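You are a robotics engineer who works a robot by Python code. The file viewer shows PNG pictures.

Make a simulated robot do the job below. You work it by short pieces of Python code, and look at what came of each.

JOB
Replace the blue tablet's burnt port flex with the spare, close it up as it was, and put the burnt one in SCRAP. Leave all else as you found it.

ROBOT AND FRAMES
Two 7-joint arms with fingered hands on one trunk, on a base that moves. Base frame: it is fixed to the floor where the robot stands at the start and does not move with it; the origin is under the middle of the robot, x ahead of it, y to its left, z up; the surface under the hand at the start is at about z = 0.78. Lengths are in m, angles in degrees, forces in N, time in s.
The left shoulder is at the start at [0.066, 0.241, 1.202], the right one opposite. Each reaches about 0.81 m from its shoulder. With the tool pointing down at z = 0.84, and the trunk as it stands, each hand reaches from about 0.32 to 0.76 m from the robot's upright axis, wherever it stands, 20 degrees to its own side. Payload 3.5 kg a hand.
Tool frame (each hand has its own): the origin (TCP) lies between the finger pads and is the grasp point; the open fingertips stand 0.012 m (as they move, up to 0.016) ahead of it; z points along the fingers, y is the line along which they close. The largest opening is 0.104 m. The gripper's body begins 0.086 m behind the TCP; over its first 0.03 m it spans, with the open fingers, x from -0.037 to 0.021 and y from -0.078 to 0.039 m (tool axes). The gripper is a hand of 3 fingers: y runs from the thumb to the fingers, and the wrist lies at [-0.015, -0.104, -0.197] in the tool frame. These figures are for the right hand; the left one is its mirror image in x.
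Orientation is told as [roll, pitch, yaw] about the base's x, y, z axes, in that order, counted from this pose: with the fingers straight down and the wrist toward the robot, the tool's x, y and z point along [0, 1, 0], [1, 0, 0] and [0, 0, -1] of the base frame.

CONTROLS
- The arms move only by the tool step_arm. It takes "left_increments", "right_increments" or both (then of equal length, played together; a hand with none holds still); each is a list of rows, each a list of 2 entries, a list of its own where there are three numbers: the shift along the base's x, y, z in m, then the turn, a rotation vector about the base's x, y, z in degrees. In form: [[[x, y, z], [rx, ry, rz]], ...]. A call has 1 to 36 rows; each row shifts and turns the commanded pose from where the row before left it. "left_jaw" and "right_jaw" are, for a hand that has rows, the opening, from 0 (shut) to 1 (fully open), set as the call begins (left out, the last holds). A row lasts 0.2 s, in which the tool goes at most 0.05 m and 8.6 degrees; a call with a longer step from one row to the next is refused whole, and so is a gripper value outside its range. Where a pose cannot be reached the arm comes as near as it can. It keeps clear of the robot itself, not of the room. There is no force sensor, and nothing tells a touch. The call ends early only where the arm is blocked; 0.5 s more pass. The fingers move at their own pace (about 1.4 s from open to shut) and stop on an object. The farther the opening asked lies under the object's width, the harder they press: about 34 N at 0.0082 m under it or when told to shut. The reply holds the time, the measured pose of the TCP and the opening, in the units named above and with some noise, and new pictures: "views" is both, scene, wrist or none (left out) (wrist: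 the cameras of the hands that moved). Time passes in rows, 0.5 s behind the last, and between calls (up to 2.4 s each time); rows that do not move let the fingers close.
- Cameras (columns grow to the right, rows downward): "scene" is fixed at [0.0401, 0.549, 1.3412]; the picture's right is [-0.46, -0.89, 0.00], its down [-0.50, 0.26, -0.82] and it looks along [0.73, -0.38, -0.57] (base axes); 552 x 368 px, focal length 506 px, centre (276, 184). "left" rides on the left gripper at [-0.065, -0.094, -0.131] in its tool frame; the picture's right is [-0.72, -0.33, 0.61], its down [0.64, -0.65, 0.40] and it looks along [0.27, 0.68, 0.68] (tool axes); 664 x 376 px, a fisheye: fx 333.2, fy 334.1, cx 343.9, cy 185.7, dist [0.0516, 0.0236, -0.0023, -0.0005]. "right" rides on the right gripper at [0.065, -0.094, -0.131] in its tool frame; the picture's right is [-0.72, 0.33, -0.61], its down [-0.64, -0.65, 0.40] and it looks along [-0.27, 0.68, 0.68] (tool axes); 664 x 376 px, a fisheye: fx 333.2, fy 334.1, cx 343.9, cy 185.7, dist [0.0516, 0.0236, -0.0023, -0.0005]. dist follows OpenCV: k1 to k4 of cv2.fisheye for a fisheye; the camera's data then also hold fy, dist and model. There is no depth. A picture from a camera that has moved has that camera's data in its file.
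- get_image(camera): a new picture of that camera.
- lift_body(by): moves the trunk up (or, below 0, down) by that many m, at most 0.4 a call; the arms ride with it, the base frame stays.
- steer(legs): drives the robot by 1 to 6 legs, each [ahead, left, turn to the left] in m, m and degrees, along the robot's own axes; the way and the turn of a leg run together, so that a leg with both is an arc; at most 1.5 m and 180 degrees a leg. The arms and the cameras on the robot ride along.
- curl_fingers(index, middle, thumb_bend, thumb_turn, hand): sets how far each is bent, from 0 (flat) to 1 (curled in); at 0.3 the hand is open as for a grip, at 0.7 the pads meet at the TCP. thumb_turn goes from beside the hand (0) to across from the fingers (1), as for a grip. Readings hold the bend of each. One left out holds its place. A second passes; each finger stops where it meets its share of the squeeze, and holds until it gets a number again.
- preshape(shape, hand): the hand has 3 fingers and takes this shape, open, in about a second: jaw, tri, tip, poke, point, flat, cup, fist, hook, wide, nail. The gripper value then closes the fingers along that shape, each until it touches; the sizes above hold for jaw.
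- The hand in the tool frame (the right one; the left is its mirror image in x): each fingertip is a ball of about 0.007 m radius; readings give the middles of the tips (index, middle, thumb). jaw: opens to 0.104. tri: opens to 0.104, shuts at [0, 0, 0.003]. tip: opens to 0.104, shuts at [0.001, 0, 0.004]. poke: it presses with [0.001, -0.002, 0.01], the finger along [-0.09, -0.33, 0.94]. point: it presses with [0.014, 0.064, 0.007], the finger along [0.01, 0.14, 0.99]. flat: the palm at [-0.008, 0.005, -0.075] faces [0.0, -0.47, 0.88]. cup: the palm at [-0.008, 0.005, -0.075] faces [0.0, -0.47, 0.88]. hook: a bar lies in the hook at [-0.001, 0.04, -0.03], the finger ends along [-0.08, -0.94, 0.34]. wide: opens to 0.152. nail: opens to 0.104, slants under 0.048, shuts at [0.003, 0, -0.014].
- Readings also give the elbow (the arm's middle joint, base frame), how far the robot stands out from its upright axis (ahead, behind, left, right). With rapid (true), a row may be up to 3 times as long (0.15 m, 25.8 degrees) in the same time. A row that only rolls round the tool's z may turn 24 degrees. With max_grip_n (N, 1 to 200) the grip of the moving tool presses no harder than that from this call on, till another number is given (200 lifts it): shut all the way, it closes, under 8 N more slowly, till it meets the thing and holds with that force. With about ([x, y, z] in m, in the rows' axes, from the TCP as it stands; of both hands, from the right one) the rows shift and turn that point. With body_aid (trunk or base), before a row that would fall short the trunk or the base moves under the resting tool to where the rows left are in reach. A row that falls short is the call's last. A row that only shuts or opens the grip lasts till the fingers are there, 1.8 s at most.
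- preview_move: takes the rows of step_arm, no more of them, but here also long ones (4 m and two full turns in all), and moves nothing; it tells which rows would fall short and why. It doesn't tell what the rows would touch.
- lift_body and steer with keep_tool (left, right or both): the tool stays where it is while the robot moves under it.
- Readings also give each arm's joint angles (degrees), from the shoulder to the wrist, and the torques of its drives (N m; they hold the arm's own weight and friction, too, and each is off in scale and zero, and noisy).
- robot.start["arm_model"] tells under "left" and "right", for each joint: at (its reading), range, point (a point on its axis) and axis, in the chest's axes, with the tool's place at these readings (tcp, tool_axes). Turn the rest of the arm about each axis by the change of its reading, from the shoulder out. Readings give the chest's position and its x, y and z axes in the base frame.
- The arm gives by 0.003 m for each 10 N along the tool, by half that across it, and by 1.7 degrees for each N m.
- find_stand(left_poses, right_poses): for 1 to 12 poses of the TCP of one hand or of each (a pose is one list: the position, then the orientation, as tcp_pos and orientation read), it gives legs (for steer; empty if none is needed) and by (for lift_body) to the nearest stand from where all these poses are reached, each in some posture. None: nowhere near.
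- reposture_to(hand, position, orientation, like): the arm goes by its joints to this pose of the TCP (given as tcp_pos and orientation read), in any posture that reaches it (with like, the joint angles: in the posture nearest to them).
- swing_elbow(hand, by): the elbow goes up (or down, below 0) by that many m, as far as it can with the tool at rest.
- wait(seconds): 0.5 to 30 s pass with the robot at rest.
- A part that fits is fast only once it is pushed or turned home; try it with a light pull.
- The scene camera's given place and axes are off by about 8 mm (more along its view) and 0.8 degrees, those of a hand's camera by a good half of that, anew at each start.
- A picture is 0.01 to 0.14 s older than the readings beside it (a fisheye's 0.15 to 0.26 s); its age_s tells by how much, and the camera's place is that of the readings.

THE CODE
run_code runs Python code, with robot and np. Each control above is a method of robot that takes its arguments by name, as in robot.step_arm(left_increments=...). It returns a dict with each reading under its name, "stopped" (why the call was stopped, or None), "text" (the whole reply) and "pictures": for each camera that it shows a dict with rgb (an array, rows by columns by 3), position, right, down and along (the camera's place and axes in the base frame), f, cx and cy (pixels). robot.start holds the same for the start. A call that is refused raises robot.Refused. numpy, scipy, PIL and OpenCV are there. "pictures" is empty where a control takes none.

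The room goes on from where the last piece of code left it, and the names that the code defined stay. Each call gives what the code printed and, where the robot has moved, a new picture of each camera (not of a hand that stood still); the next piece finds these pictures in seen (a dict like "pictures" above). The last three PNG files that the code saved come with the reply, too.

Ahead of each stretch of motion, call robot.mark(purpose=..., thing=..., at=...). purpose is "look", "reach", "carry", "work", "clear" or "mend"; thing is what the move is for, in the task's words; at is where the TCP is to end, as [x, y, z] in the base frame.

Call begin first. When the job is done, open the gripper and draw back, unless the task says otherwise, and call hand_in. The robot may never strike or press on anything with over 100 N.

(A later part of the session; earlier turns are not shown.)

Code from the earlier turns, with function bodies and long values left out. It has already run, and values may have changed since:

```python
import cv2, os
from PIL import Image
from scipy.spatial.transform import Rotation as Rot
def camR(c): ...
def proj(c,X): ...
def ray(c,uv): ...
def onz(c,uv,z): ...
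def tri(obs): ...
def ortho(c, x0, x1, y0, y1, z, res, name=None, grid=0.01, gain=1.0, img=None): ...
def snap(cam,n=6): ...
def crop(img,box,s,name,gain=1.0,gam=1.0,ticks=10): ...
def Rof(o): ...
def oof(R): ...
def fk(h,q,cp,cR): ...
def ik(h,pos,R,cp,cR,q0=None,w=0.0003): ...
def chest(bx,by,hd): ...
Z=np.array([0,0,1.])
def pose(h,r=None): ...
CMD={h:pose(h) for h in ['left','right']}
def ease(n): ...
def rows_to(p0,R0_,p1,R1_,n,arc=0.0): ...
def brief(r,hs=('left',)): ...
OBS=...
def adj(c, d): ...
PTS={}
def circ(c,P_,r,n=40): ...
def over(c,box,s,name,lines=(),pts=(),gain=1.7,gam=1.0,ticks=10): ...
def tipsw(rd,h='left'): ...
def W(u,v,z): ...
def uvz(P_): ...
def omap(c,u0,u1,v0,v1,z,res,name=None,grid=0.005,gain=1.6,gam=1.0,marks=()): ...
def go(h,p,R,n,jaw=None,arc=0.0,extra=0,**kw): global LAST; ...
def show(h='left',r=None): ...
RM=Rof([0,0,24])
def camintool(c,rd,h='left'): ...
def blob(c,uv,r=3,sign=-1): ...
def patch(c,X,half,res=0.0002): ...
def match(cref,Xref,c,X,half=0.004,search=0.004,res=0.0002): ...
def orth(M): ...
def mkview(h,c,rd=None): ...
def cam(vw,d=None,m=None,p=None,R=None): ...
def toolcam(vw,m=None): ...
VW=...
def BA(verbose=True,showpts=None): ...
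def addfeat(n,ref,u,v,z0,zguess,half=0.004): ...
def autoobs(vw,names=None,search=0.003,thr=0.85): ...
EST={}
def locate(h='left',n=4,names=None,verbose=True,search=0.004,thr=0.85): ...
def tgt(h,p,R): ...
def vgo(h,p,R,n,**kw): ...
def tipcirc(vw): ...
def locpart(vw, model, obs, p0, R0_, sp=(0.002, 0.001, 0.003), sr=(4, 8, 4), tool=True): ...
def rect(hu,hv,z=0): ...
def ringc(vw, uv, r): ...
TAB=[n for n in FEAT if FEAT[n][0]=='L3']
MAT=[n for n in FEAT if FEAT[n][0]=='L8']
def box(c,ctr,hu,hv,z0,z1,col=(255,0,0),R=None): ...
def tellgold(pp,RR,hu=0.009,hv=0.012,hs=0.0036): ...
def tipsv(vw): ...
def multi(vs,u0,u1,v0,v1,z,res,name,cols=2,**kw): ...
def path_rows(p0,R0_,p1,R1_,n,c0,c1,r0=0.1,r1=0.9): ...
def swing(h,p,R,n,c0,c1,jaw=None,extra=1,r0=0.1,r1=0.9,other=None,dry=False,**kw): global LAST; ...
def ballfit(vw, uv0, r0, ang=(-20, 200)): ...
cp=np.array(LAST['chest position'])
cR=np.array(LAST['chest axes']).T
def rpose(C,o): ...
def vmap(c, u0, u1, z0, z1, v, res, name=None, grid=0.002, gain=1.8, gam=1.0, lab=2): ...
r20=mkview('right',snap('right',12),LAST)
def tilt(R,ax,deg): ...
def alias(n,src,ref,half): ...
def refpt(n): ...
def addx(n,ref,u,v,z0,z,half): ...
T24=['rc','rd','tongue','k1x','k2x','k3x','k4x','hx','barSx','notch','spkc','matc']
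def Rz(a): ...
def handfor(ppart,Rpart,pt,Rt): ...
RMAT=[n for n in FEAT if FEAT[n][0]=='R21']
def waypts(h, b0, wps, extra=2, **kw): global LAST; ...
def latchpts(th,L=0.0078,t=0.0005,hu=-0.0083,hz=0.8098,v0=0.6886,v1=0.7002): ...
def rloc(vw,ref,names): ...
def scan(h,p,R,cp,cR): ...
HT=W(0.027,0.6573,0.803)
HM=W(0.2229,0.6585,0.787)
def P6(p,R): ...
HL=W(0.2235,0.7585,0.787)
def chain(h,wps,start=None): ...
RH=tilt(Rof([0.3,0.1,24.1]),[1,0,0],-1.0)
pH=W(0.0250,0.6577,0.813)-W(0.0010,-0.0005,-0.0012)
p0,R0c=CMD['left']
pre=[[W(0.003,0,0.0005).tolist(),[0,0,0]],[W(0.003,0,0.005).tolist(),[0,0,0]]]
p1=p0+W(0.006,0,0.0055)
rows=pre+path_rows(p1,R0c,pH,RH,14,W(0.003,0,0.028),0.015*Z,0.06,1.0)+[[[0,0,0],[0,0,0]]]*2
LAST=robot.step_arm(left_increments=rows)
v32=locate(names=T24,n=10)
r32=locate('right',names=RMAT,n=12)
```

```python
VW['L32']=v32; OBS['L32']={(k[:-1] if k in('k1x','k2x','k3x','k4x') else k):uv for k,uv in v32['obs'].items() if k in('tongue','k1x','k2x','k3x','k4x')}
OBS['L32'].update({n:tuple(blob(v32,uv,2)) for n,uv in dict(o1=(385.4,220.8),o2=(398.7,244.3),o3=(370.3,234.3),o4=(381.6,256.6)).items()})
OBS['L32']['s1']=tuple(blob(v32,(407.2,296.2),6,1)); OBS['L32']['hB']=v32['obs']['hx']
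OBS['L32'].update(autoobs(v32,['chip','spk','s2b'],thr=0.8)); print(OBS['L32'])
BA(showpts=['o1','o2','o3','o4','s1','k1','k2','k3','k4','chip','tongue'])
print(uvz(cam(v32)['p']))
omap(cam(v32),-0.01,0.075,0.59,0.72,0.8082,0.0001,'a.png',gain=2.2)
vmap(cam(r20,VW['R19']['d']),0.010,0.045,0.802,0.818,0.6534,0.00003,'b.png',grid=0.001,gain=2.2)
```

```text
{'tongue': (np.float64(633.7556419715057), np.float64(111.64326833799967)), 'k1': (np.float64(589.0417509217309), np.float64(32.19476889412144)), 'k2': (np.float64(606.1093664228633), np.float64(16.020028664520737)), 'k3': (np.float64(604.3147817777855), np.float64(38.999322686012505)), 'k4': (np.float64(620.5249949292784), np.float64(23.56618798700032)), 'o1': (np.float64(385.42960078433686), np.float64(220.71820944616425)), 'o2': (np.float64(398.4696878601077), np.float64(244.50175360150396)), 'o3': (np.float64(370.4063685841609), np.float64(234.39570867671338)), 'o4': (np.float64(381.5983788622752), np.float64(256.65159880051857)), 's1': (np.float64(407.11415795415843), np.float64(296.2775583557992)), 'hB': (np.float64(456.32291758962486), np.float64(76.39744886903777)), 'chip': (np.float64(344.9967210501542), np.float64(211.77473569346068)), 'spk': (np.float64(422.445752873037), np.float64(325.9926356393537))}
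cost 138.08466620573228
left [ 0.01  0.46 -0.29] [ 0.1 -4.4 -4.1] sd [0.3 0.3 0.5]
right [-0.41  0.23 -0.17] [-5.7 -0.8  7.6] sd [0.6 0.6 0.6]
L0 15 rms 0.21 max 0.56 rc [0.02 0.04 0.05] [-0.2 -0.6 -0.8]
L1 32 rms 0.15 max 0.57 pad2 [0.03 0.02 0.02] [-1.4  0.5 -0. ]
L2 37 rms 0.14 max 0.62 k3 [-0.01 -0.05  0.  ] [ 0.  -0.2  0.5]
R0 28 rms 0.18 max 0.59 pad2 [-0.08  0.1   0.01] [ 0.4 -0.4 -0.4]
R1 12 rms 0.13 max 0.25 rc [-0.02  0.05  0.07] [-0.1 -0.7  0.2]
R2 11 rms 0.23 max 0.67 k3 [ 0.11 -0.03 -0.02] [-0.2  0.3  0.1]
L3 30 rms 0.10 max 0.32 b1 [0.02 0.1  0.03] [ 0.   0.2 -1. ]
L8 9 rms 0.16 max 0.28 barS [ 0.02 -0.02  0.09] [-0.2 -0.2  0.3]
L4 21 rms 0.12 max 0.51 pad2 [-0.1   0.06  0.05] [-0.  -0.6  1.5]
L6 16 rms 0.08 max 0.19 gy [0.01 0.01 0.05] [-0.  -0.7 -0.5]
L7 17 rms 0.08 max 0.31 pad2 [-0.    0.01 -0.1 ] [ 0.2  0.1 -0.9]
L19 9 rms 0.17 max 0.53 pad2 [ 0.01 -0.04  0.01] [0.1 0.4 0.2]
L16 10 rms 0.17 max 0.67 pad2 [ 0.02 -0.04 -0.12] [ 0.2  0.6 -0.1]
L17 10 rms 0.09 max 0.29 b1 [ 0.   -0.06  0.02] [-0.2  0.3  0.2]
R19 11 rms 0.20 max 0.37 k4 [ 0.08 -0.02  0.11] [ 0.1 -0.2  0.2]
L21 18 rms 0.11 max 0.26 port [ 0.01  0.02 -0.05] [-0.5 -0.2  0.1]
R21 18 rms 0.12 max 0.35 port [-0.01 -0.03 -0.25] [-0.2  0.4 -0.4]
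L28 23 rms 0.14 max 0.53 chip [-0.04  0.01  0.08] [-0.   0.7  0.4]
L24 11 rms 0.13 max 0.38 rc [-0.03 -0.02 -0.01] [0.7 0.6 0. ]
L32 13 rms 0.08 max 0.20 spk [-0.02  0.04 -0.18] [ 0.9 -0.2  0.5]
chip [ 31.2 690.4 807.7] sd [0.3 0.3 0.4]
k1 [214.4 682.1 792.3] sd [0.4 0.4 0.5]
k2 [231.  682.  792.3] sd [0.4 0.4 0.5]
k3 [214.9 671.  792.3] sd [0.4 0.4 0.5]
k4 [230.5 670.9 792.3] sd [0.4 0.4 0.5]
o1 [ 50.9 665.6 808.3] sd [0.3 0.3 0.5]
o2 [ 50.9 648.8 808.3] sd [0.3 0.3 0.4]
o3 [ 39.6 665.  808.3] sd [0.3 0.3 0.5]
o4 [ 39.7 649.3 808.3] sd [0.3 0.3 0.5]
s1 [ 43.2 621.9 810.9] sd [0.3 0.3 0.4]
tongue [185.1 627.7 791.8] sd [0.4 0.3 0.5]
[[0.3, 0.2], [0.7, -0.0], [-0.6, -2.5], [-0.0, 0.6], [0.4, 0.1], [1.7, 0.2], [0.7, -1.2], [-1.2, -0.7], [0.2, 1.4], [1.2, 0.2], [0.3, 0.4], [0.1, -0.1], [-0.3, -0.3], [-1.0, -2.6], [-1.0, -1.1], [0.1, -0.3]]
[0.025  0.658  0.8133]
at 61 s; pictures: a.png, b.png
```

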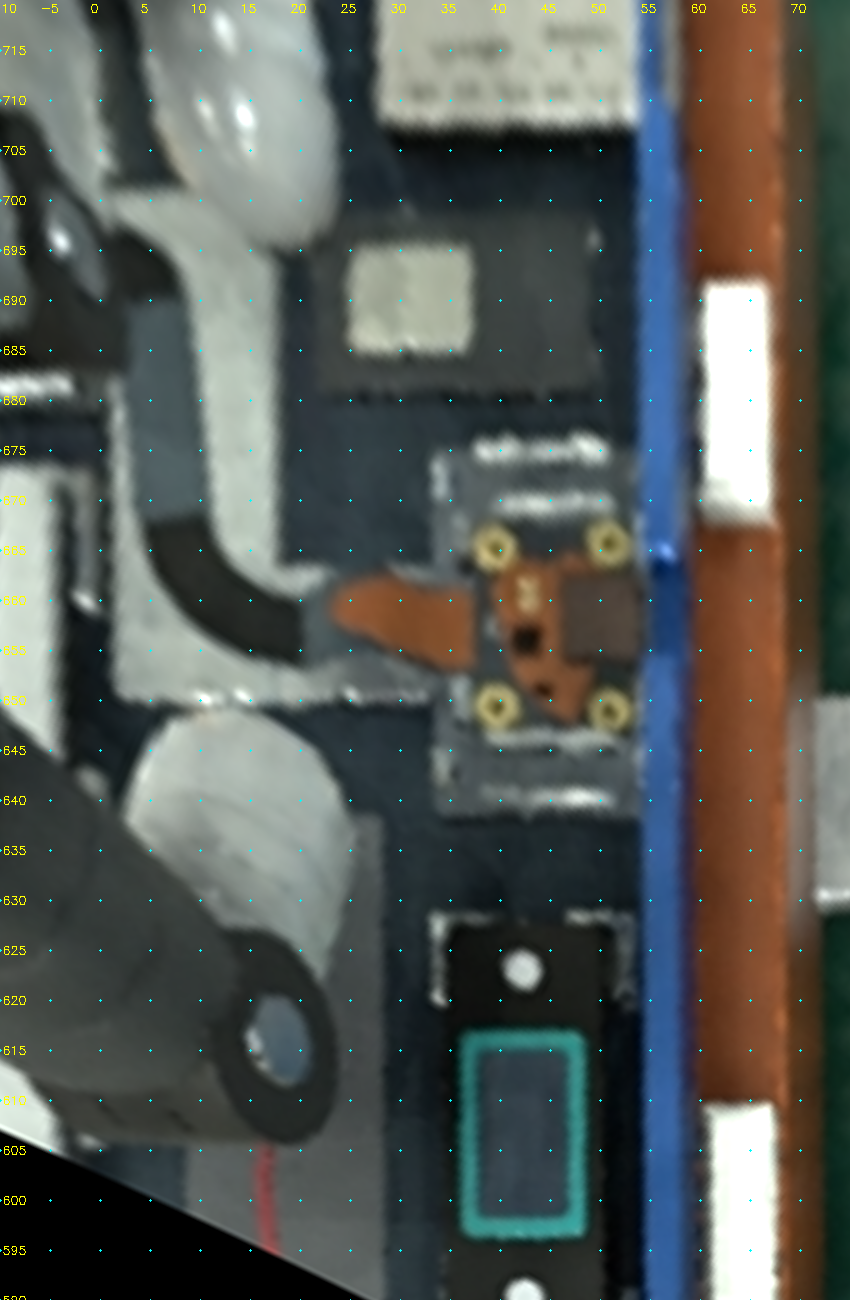

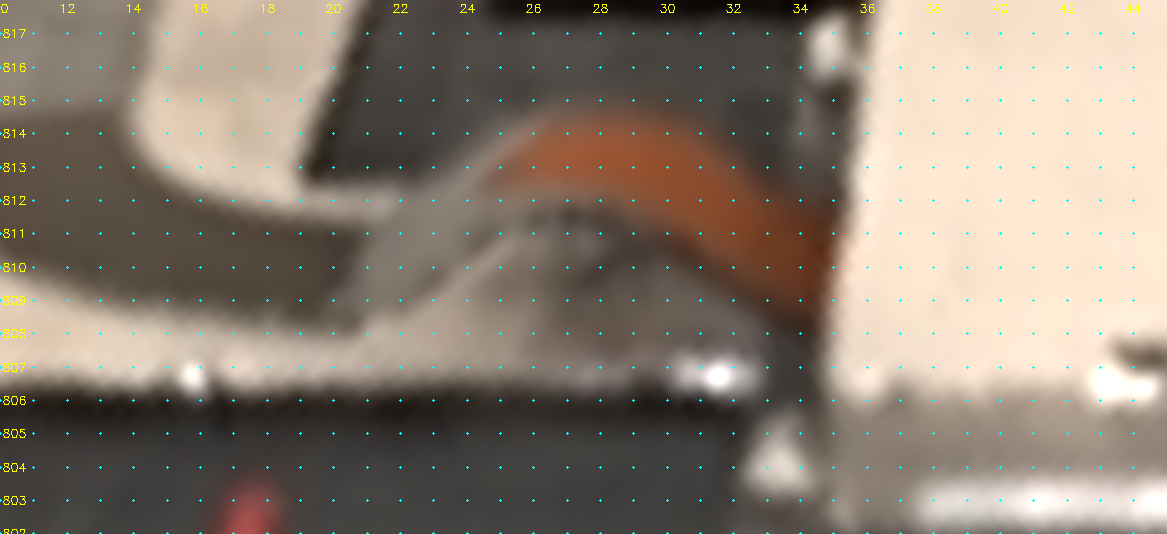

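```python
import inspect
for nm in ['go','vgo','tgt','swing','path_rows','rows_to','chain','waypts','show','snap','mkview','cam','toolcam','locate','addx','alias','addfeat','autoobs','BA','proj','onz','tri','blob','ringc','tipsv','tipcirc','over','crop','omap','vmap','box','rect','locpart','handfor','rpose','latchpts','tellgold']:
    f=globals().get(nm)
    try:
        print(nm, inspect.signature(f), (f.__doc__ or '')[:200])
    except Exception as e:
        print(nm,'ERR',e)
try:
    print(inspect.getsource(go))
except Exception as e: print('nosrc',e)
print(list(VW.keys()))
print({k:np.round(uvz(v),1).tolist() for k,v in PTS.items()} if isinstance(PTS,dict) else type(PTS))
print(TAB,MAT,T24,RMAT)
```

```text
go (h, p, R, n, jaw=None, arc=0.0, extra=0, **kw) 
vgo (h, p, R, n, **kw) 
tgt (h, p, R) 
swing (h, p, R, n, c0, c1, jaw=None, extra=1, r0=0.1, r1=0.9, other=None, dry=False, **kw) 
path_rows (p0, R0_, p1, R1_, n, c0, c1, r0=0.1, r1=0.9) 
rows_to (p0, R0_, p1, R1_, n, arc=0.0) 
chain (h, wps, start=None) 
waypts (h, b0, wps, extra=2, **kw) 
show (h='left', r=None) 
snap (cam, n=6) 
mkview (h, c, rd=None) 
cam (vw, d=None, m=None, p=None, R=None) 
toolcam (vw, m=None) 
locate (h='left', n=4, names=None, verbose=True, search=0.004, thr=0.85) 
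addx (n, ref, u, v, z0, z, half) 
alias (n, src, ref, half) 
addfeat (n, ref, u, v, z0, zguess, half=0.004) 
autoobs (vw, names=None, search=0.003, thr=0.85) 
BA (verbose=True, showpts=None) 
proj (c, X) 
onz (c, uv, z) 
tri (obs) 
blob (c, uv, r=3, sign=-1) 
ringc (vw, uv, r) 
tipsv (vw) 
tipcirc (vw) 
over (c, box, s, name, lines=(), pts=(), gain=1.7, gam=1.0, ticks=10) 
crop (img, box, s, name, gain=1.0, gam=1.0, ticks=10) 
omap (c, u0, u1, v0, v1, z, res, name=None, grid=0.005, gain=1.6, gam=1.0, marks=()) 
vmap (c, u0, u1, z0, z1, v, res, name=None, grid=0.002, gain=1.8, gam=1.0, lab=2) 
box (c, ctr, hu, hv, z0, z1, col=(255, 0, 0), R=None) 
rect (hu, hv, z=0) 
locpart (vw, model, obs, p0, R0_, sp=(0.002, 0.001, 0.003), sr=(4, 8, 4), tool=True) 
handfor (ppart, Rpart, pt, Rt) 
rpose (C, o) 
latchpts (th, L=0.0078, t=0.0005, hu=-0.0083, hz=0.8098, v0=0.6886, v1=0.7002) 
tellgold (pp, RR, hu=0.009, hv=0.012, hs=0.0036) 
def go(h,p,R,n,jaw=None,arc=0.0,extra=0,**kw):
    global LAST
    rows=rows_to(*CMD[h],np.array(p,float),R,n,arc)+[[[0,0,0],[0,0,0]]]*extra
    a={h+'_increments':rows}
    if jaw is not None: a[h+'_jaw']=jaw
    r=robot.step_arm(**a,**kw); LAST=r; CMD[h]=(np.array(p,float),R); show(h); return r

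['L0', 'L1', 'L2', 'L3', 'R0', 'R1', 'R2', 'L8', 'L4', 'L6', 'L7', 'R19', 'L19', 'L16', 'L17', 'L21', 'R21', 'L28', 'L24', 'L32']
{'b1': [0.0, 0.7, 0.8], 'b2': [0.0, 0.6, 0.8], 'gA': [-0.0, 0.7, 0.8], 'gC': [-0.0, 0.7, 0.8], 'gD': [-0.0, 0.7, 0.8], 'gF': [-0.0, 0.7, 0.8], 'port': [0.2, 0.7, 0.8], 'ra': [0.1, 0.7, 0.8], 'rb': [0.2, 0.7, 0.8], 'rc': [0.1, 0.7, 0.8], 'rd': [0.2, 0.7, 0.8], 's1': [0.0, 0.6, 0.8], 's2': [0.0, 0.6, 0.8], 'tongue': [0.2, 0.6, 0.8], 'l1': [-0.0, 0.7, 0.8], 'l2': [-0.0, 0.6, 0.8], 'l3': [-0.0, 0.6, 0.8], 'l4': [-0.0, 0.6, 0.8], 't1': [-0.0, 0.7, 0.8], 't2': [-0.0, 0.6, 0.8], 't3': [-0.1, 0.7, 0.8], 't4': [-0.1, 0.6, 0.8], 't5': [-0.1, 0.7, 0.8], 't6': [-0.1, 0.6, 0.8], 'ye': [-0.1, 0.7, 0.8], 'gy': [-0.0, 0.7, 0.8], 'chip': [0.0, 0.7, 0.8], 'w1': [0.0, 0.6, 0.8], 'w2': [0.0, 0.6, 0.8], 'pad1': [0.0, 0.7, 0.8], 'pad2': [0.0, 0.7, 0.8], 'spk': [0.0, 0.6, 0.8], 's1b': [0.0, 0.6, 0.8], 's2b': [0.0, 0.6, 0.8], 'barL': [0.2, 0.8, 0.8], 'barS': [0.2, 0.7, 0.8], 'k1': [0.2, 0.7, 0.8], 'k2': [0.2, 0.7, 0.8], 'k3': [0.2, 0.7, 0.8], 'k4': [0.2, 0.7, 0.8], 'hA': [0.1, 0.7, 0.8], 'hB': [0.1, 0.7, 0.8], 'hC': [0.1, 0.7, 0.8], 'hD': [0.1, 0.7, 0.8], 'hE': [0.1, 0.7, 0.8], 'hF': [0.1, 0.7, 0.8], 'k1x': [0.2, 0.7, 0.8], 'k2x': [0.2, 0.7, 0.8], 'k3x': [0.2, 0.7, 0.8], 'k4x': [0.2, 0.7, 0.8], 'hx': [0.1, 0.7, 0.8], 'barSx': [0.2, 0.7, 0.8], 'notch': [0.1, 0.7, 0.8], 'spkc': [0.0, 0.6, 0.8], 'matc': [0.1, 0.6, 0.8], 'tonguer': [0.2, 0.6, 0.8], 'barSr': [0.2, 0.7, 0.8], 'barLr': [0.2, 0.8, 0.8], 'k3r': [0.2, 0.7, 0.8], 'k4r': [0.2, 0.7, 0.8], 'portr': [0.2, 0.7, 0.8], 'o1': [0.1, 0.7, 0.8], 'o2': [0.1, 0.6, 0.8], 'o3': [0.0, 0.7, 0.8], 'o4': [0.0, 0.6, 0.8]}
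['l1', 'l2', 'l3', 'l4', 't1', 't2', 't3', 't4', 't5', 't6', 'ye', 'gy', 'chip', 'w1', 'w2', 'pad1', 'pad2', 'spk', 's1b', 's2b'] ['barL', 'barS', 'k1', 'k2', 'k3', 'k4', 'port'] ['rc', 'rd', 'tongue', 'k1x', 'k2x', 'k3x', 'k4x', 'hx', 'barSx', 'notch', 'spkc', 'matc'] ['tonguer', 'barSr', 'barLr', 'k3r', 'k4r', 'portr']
at 61 s; pictures: none, as the robot has not moved
```

```python
vw=locate('left',names=T24)
c=cam(vw)
Image.fromarray(np.clip(vw['rgb']*1.5,0,255).astype(np.uint8)).resize((1328,752),Image.BICUBIC).save('a.png')
over(c,(290,170,430,290),8,'b.png',lines=tipcirc(vw))
sc=snap('scene',3); Image.fromarray(np.clip(sc['rgb']*1.2,0,255).astype(np.uint8)).resize((1104,736),Image.BICUBIC).save('c.png')
print(tipsv(vw))
```

```text
left vis uvz [ 25.22 657.72 813.05] [ 0.53 -1.06 24.07] vis-cmd [ 1.22 -0.48 -1.15] n 7 rms 0.11
[array([ 25.9, 686. , 827.6]), array([ 17.8, 653.7, 861.9]), array([ 26.2, 627.9, 827.4])]
at 61 s; pictures: a.png, b.png, c.png
```

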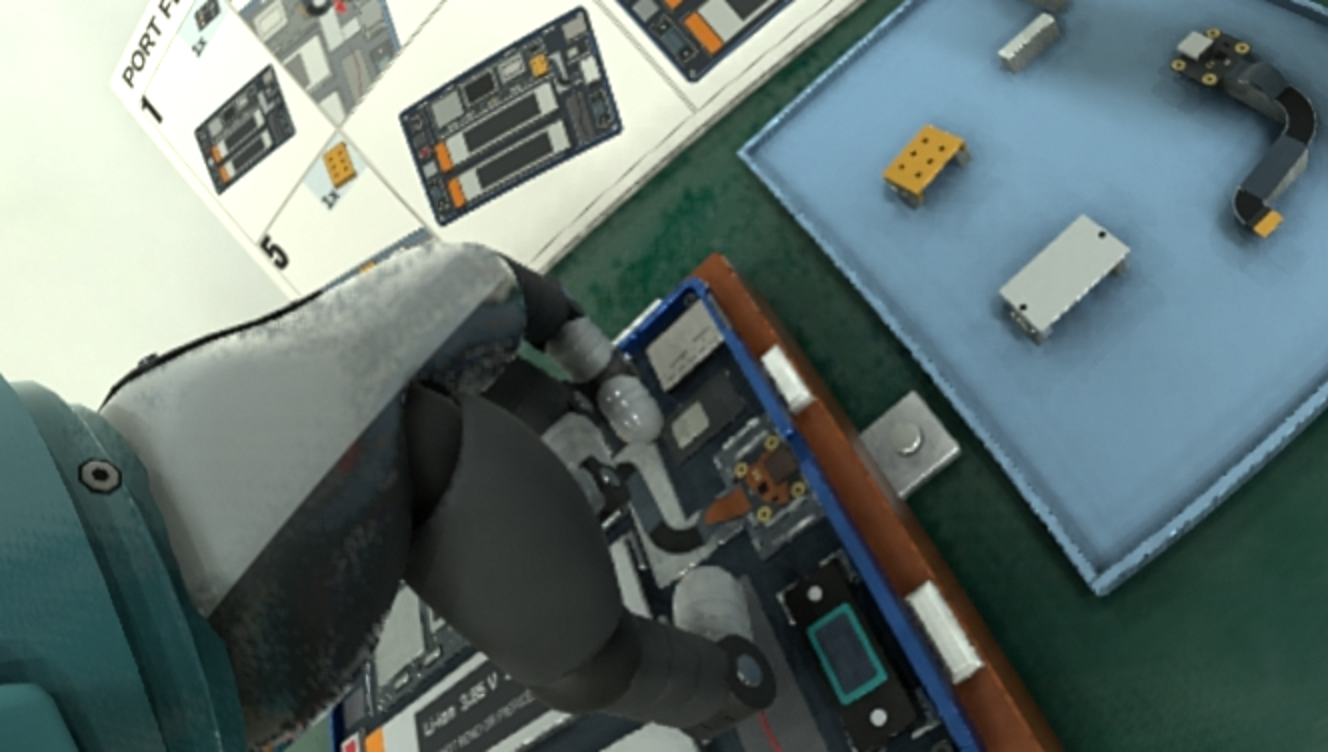

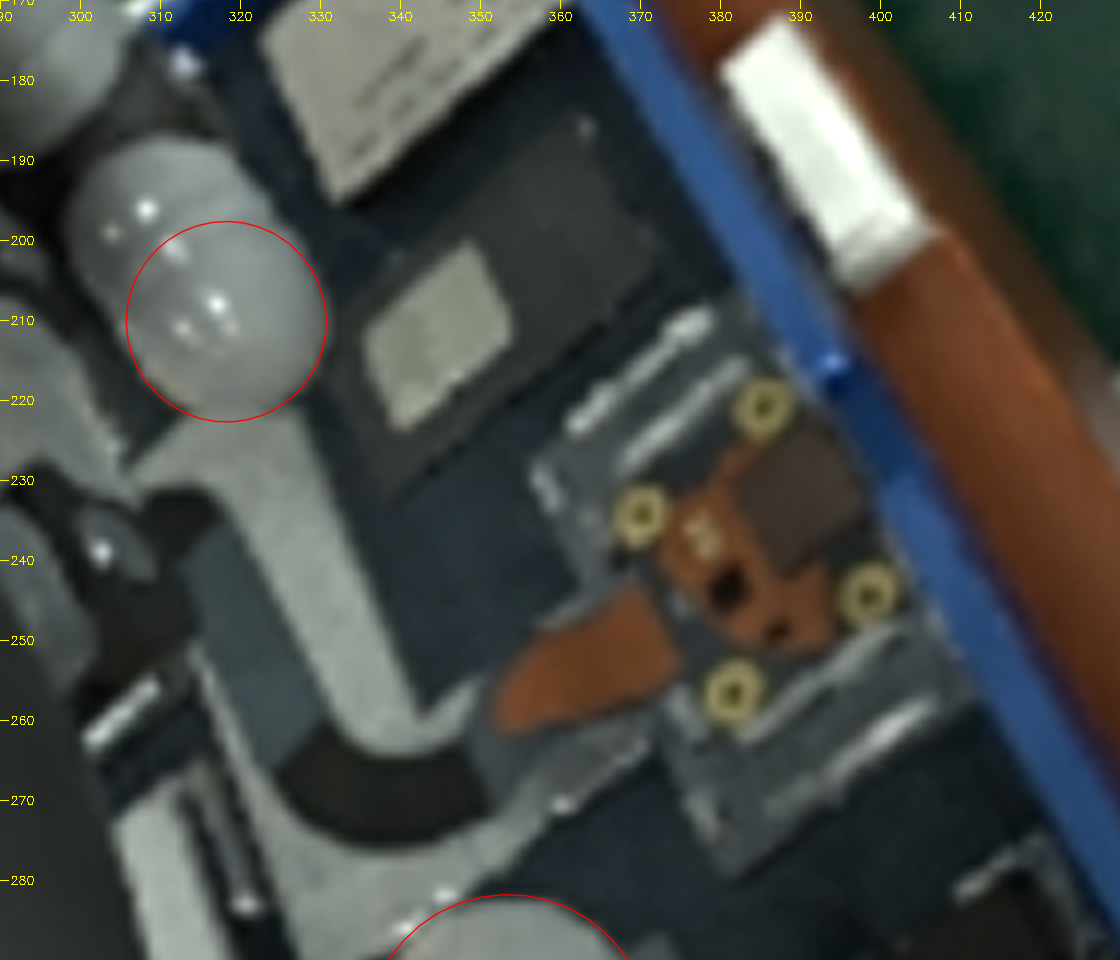

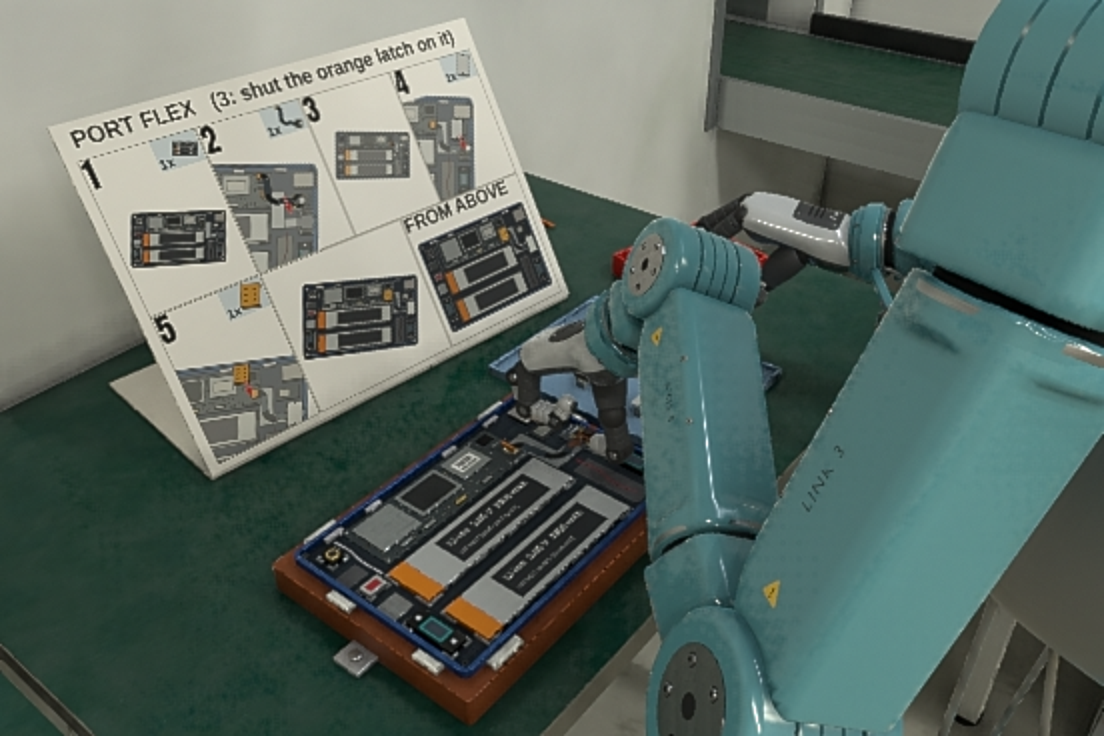

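```python
VW['L33']=vw; OBS['L33']=dict(vw['obs'])
print({k:(uvz(PTS[k])*1000).round(1).tolist() for k in ['chip','w1','w2','pad1','pad2','spk','s1','s2','s1b','s2b','notch','spkc','matc','ye','gy','l1','l2','l3','l4','o1','o2','o3','o4']})
c=cam(vw)
out=over(c,(280,120,520,376),4,None,pts=[(proj(c,PTS[k])[0],(255,0,0)) for k in ['chip','w1','w2','pad1','pad2','spk','s1','s2','notch','spkc','matc','o1','o2','o3','o4']],ticks=20)
for k in ['chip','w1','w2','pad1','pad2','spk','s1','s2','notch','spkc','matc']:
    q=(proj(c,PTS[k])[0]-[280,120])*4; cv2.putText(out,k,(int(q[0])+5,int(q[1])),0,0.5,(255,0,255),1)
Image.fromarray(out).save('a.png')
omap(c,0.0,0.075,0.60,0.73,0.8085,0.00012,'b.png')
```

```text
{'chip': [31.2, 690.4, 807.7], 'w1': [19.4, 642.6, 806.2], 'w2': [18.1, 583.9, 806.4], 'pad1': [17.3, 701.7, 807.4], 'pad2': [0.9, 650.3, 807.7], 'spk': [43.4, 605.9, 810.8], 's1': [43.2, 621.9, 810.9], 's2': [43.5, 589.8, 810.6], 's1b': [43.5, 621.6, 810.7], 's2b': [43.5, 590.2, 810.7], 'notch': [57.1, 657.6, 810.6], 'spkc': [44.4, 597.9, 810.7], 'matc': [97.0, 591.0, 791.0], 'ye': [-75.0, 685.0, 808.0], 'gy': [-45.4, 684.5, 807.9], 'l1': [-24.1, 666.4, 810.0], 'l2': [-24.2, 636.9, 810.1], 'l3': [-24.2, 612.2, 810.0], 'l4': [-24.2, 582.7, 810.0], 'o1': [50.9, 665.6, 808.3], 'o2': [50.9, 648.8, 808.3], 'o3': [39.6, 665.0, 808.3], 'o4': [39.7, 649.3, 808.3]}
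at 61 s; pictures: a.png, b.png
```

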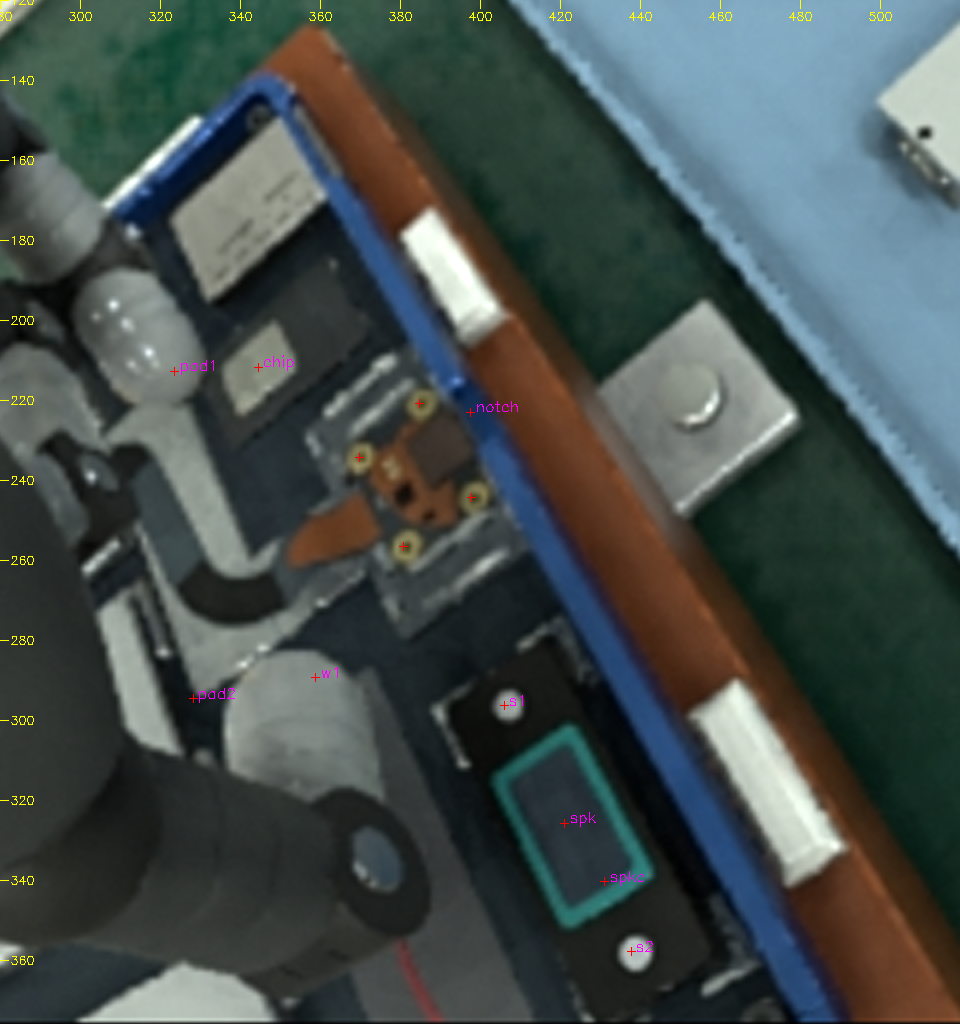

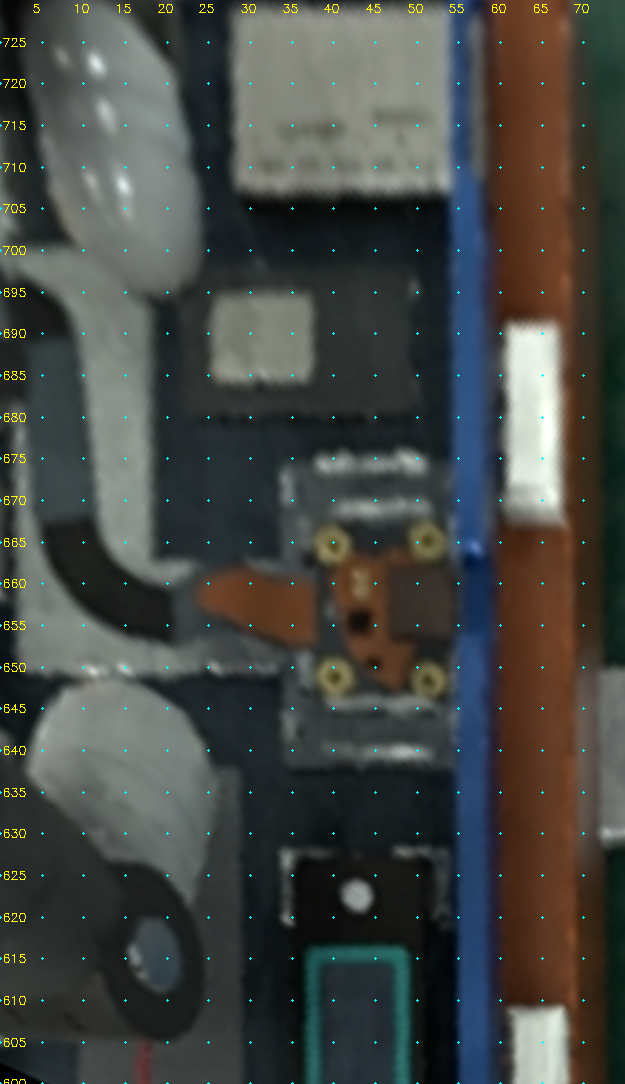

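```python
addx('chipN','L33',31.2,690.4,807.7,0.8077,0.008)
addx('s1N','L33',43.5,621.6,810.7,0.8107,0.004)
addx('s2N','L33',43.5,590.2,810.7,0.8107,0.004)
addx('spkN','L33',44.0,613.0,810.7,0.8107,0.006)
addx('canN','L33',31,709,808.5,0.809,0.005)
addx('notchN','L33',58,668,810.4,0.8104,0.004)
addx('matN','L33',97,591,791,0.791,0.006)
addx('boltN','L33',85,645,790,0.790,0.008)
N24=['chipN','s1N','s2N','spkN','canN','notchN','matN','rc','rd','hx','barSx']
vw=locate('left',names=N24); print(list(vw['obs']))
RG=RM.copy()
pG=W(0.0250,0.6577,0.8018)
robot.mark(purpose='reach',thing='burnt port flex',at=pG.tolist())
# keep the present orientation (as seen), go straight down to 1.5 mm above the final height
Rv=EST['left'][1]
r=vgo('left',W(0.0250,0.6577,0.8035),Rv,6,jaw=0.14,extra=2)
vw=locate('left',names=N24); print(list(vw['obs']),tipsv(vw))
c=cam(vw); over(c,(290,170,430,300),7,'b.png',lines=tipcirc(vw))
vr=locate('right',names=RMAT); crop(vr['rgb'],(0,20,120,130),8,'c.png',gain=1.7)
```

```text
few marks ['hx']
left vis uvz [ 24.07 658.17 812.78] [ 0.56 -0.93 24.14] vis-cmd [ 0.07 -0.03 -1.42] n 1 rms 0.00
['hx']
t 63.0 stop None left uvz [ 25.7 658.  803.6] cmd [ 24.9 657.7 804.9] [0.6, -0.9, 24.0] w 0.0151
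   tips [[-2.7, 14.1, -13.8], [-2.4, -14.9, -15.0]] bend [0.73, 0.93, 0.5, 1.0] tau [2.85, 3.51, 2.75, 4.13, -0.26, 0.63, 0.01]
few marks ['hx']
left vis uvz [ 25.47 657.13 803.97] [ 0.58 -0.93 23.93] vis-cmd [ 0.54 -0.6  -0.94] n 1 rms 0.00
['hx'] [array([ 28.3, 671. , 818. ]), array([ 18.1, 653.2, 852.8]), array([ 28. , 642. , 818.7])]
right vis uvz [239.27 668.   866.41] [ -0.31 -42.15  38.45] vis-cmd [-1.08  0.99 -0.69] n 6 rms 0.18
at 63 s; pictures: scene, left, b.png, c.png
```

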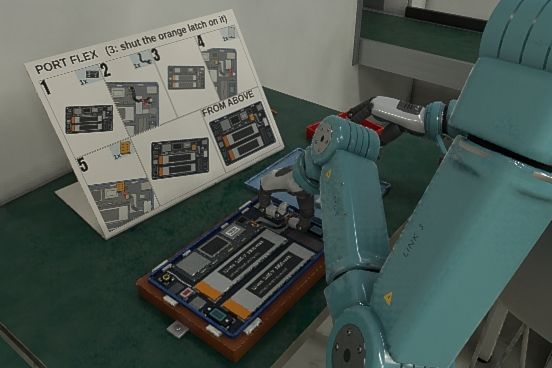

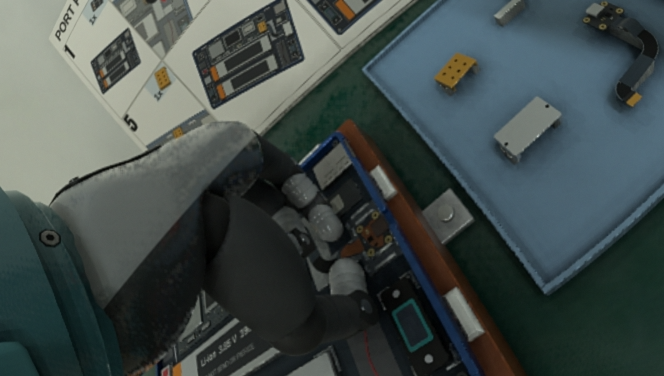

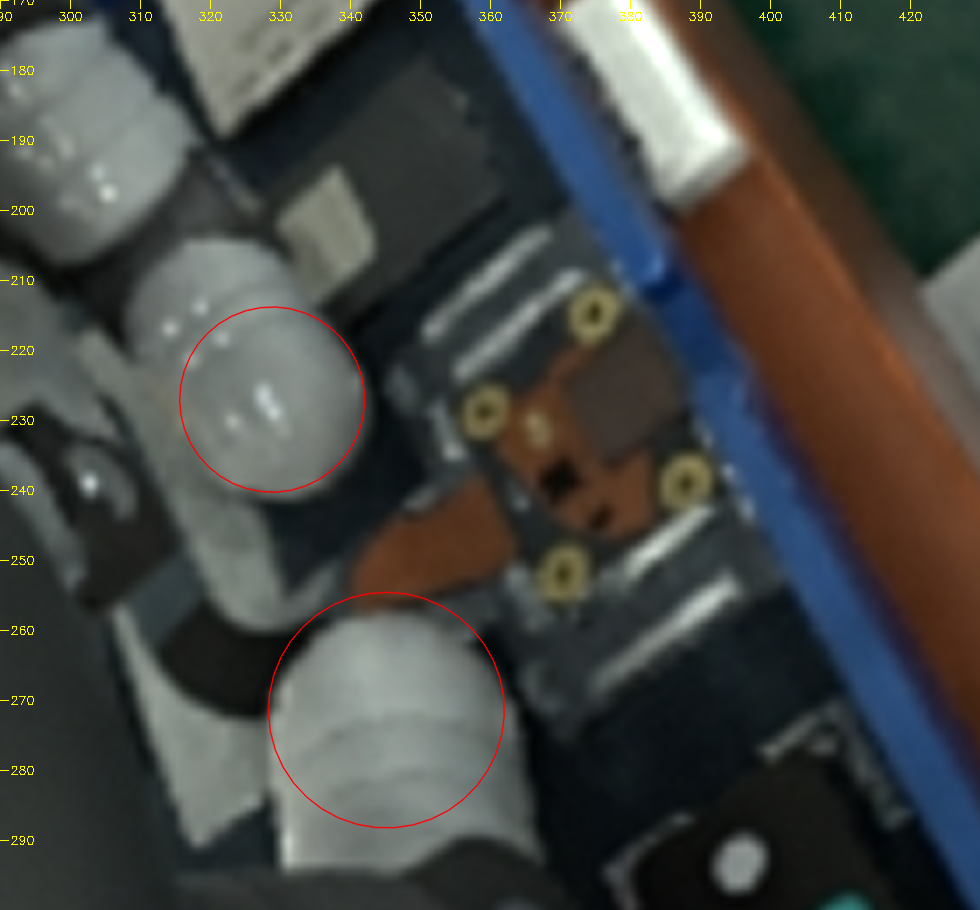

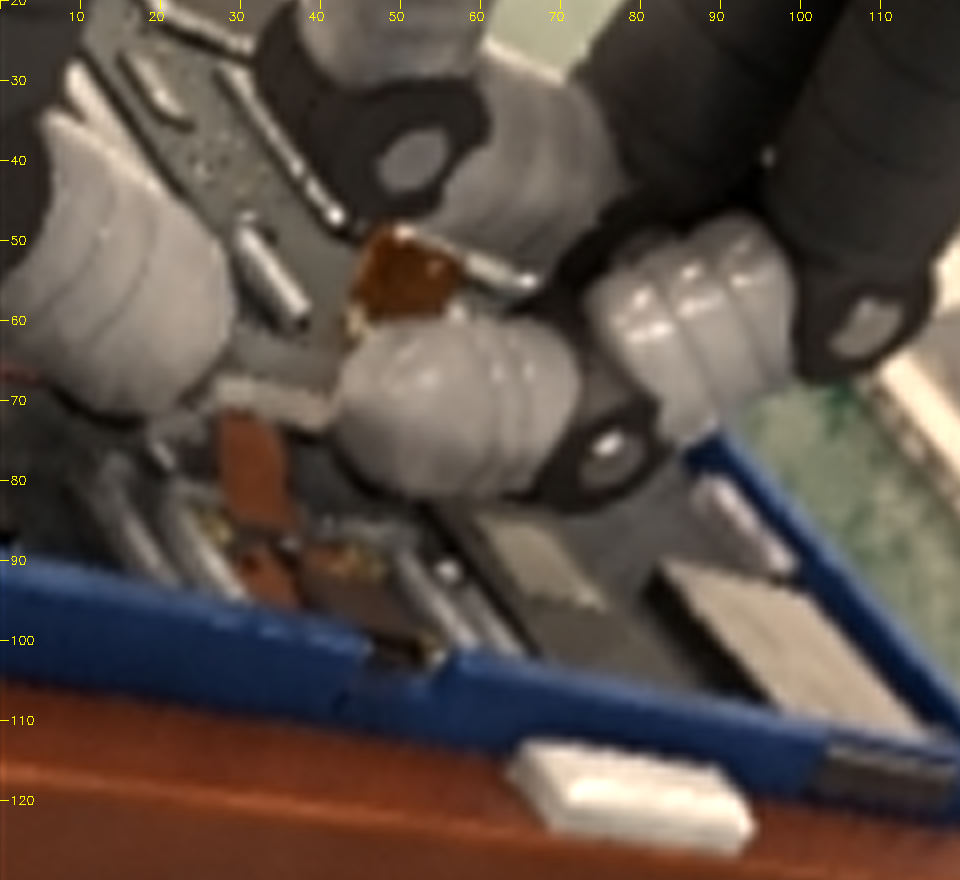

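```python
addx('chipN','L33',31.2,690.4,0.8077,0.8077,0.008)
addx('s1N','L33',43.5,621.6,0.8107,0.8107,0.004)
addx('s2N','L33',43.5,590.2,0.8107,0.8107,0.004)
addx('spkN','L33',44.0,613.0,0.8107,0.8107,0.006)
addx('canN','L33',31,709,0.8085,0.809,0.005)
addx('notchN','L33',58,668,0.8104,0.8104,0.004)
addx('matN','L33',97,591,0.791,0.791,0.006)
addx('boltN','L33',85,645,0.790,0.790,0.008)
N24=['chipN','s1N','s2N','spkN','canN','notchN','matN','hx','k1x','k2x','k3x','k4x','tongue']
vw=locate('left',names=N24); print(list(vw['obs']),tipsv(vw))
c=cam(vw)
for k in vw['obs']: print(k,(proj(c,PTS[k])[0]-vw['obs'][k]).round(2))
for k,q in zip(['o1','o2','o3','o4'],[(375,215),(388,239),(359,229),(370,252)]):
    uv=ringc(vw,q,4); print(k,np.round(uv,2),(uvz(onz(c,uv,0.8083))*1000).round(2))
cr=cam(vr)
tp=[c['p']+c['R']@np.array(t) for t in vw['rd']['left_fingertips']]
over(cr,(0,30,100,120),10,'c.png',lines=[(circ(cr,tp[0],0.007),(255,0,0)),(circ(cr,tp[2],0.008),(255,0,0)),(proj(cr,[W(0.0273,0.6533,0.8115),W(0.0273,0.6613,0.8115)]),(0,255,0))])
```

```text
left vis uvz [ 25.56 657.65 803.26] [ 0.62 -1.08 24.06] vis-cmd [ 0.63 -0.08 -1.66] n 10 rms 0.14
['s1N', 'spkN', 'canN', 'notchN', 'matN', 'hx', 'k1x', 'k3x', 'k4x', 'tongue'] [array([ 28.4, 671.5, 817.3]), array([ 18.2, 653.6, 852.1]), array([ 28.1, 642.5, 818. ])]
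s1N [ 0.13 -0.23]
spkN [0.03 0.1 ]
canN [-0.21  0.36]
notchN [ 0.03 -0.2 ]
matN [-0.01 -0.02]
hx [-0.1 -0. ]
k1x [0.03 0.01]
k3x [ 0.02 -0.16]
k4x [0.04 0.01]
tongue [-0.04  0.26]
o1 [374.82 214.93] [ 51.17 665.15 808.3 ]
o2 [388.05 238.23] [ 51.57 648.77 808.3 ]
o3 [362.84 230.36] [ 41.41 662.36 808.3 ]
o4 [370.57 251.89] [ 40.17 648.84 808.3 ]
at 63 s; pictures: c.png
```

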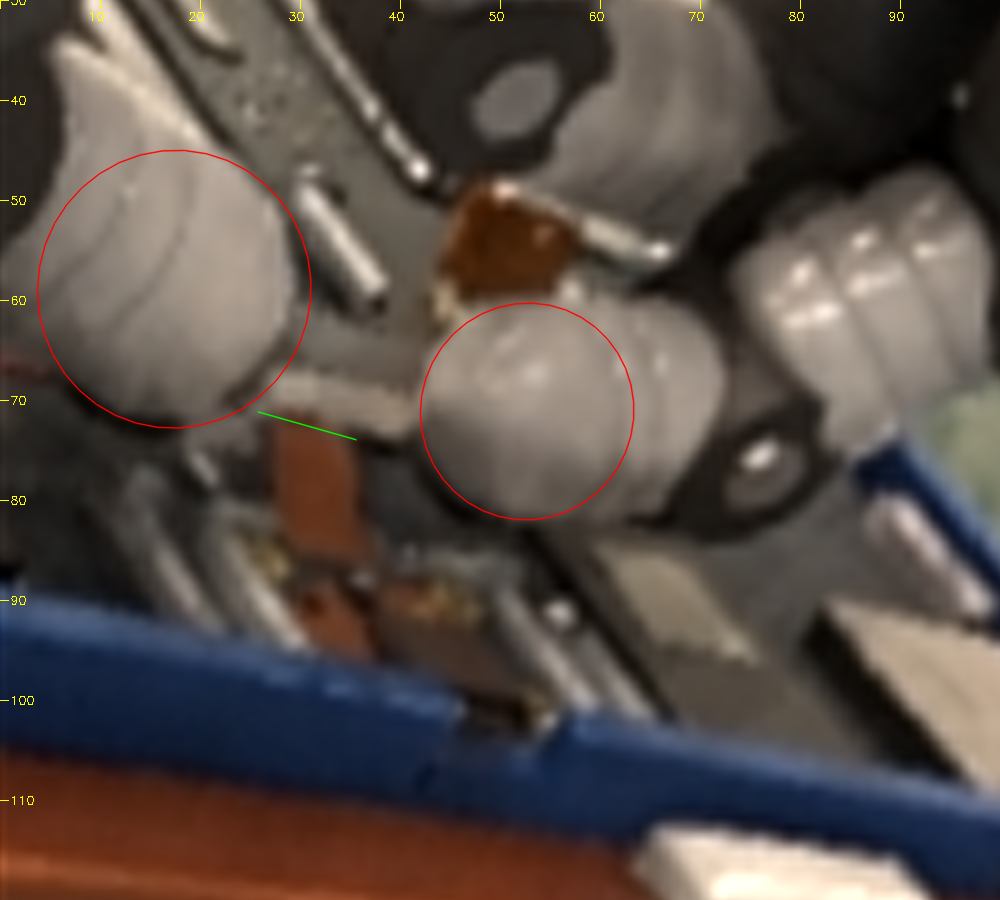

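```python
VW['L34']=vw
Rv=EST['left'][1]
r=vgo('left',W(0.0249,0.6579,0.8013),Rv,2,extra=1)
robot.mark(purpose='work',thing='burnt port flex',at=W(0.0249,0.6579,0.8013).tolist())
r=go('left',*CMD['left'],1,jaw=0.0,max_grip_n=6,extra=1)
vw=locate('left',names=N24); print(list(vw['obs']),tipsv(vw))
c=cam(vw); over(c,(290,170,430,300),7,'b.png',lines=tipcirc(vw))
vr=locate('right',names=RMAT); cr=cam(vr)
tp=[c['p']+c['R']@np.array(t) for t in vw['rd']['left_fingertips']]
over(cr,(0,30,100,120),10,'c.png',lines=[(circ(cr,tp[0],0.007),(255,0,0)),(circ(cr,tp[2],0.008),(255,0,0))])
```

```text
t 63.7 stop None left uvz [ 24.4 658.1 803. ] cmd [ 24.3 658.  803. ] [0.5, -0.9, 24.0] w 0.0153
   tips [[-2.5, 14.6, -13.7], [-2.4, -14.9, -15.0]] bend [0.73, 0.93, 0.5, 1.0] tau [2.72, 4.26, 3.04, 4.03, -0.22, 0.76, 0.0]
t 65.3 stop None left uvz [ 24.5 658.6 803.4] cmd [ 24.3 658.  803. ] [0.7, -0.9, 24.0] w 0.0032
   tips [[-3.9, 6.8, -12.8], [-2.1, -12.0, -14.9]] bend [0.75, 0.97, 0.5, 1.0] tau [2.09, 3.16, 1.69, 3.54, -0.05, -0.31, -0.08]
left vis uvz [ 24.84 658.75 801.68] [ 0.66 -1.15 24.11] vis-cmd [ 0.57  0.77 -1.28] n 10 rms 0.31
['s1N', 'spkN', 'canN', 'notchN', 'matN', 'hx', 'k1x', 'k3x', 'k4x', 'tongue'] [array([ 28.9, 665.3, 814.6]), array([ 17.3, 652.9, 855.8]), array([ 27.1, 646.5, 816.3])]
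right vis uvz [239.27 668.27 866.23] [ -0.3  -42.15  38.42] vis-cmd [-1.08  1.27 -0.87] n 6 rms 0.18
at 65 s; pictures: scene, left, b.png, c.png
```

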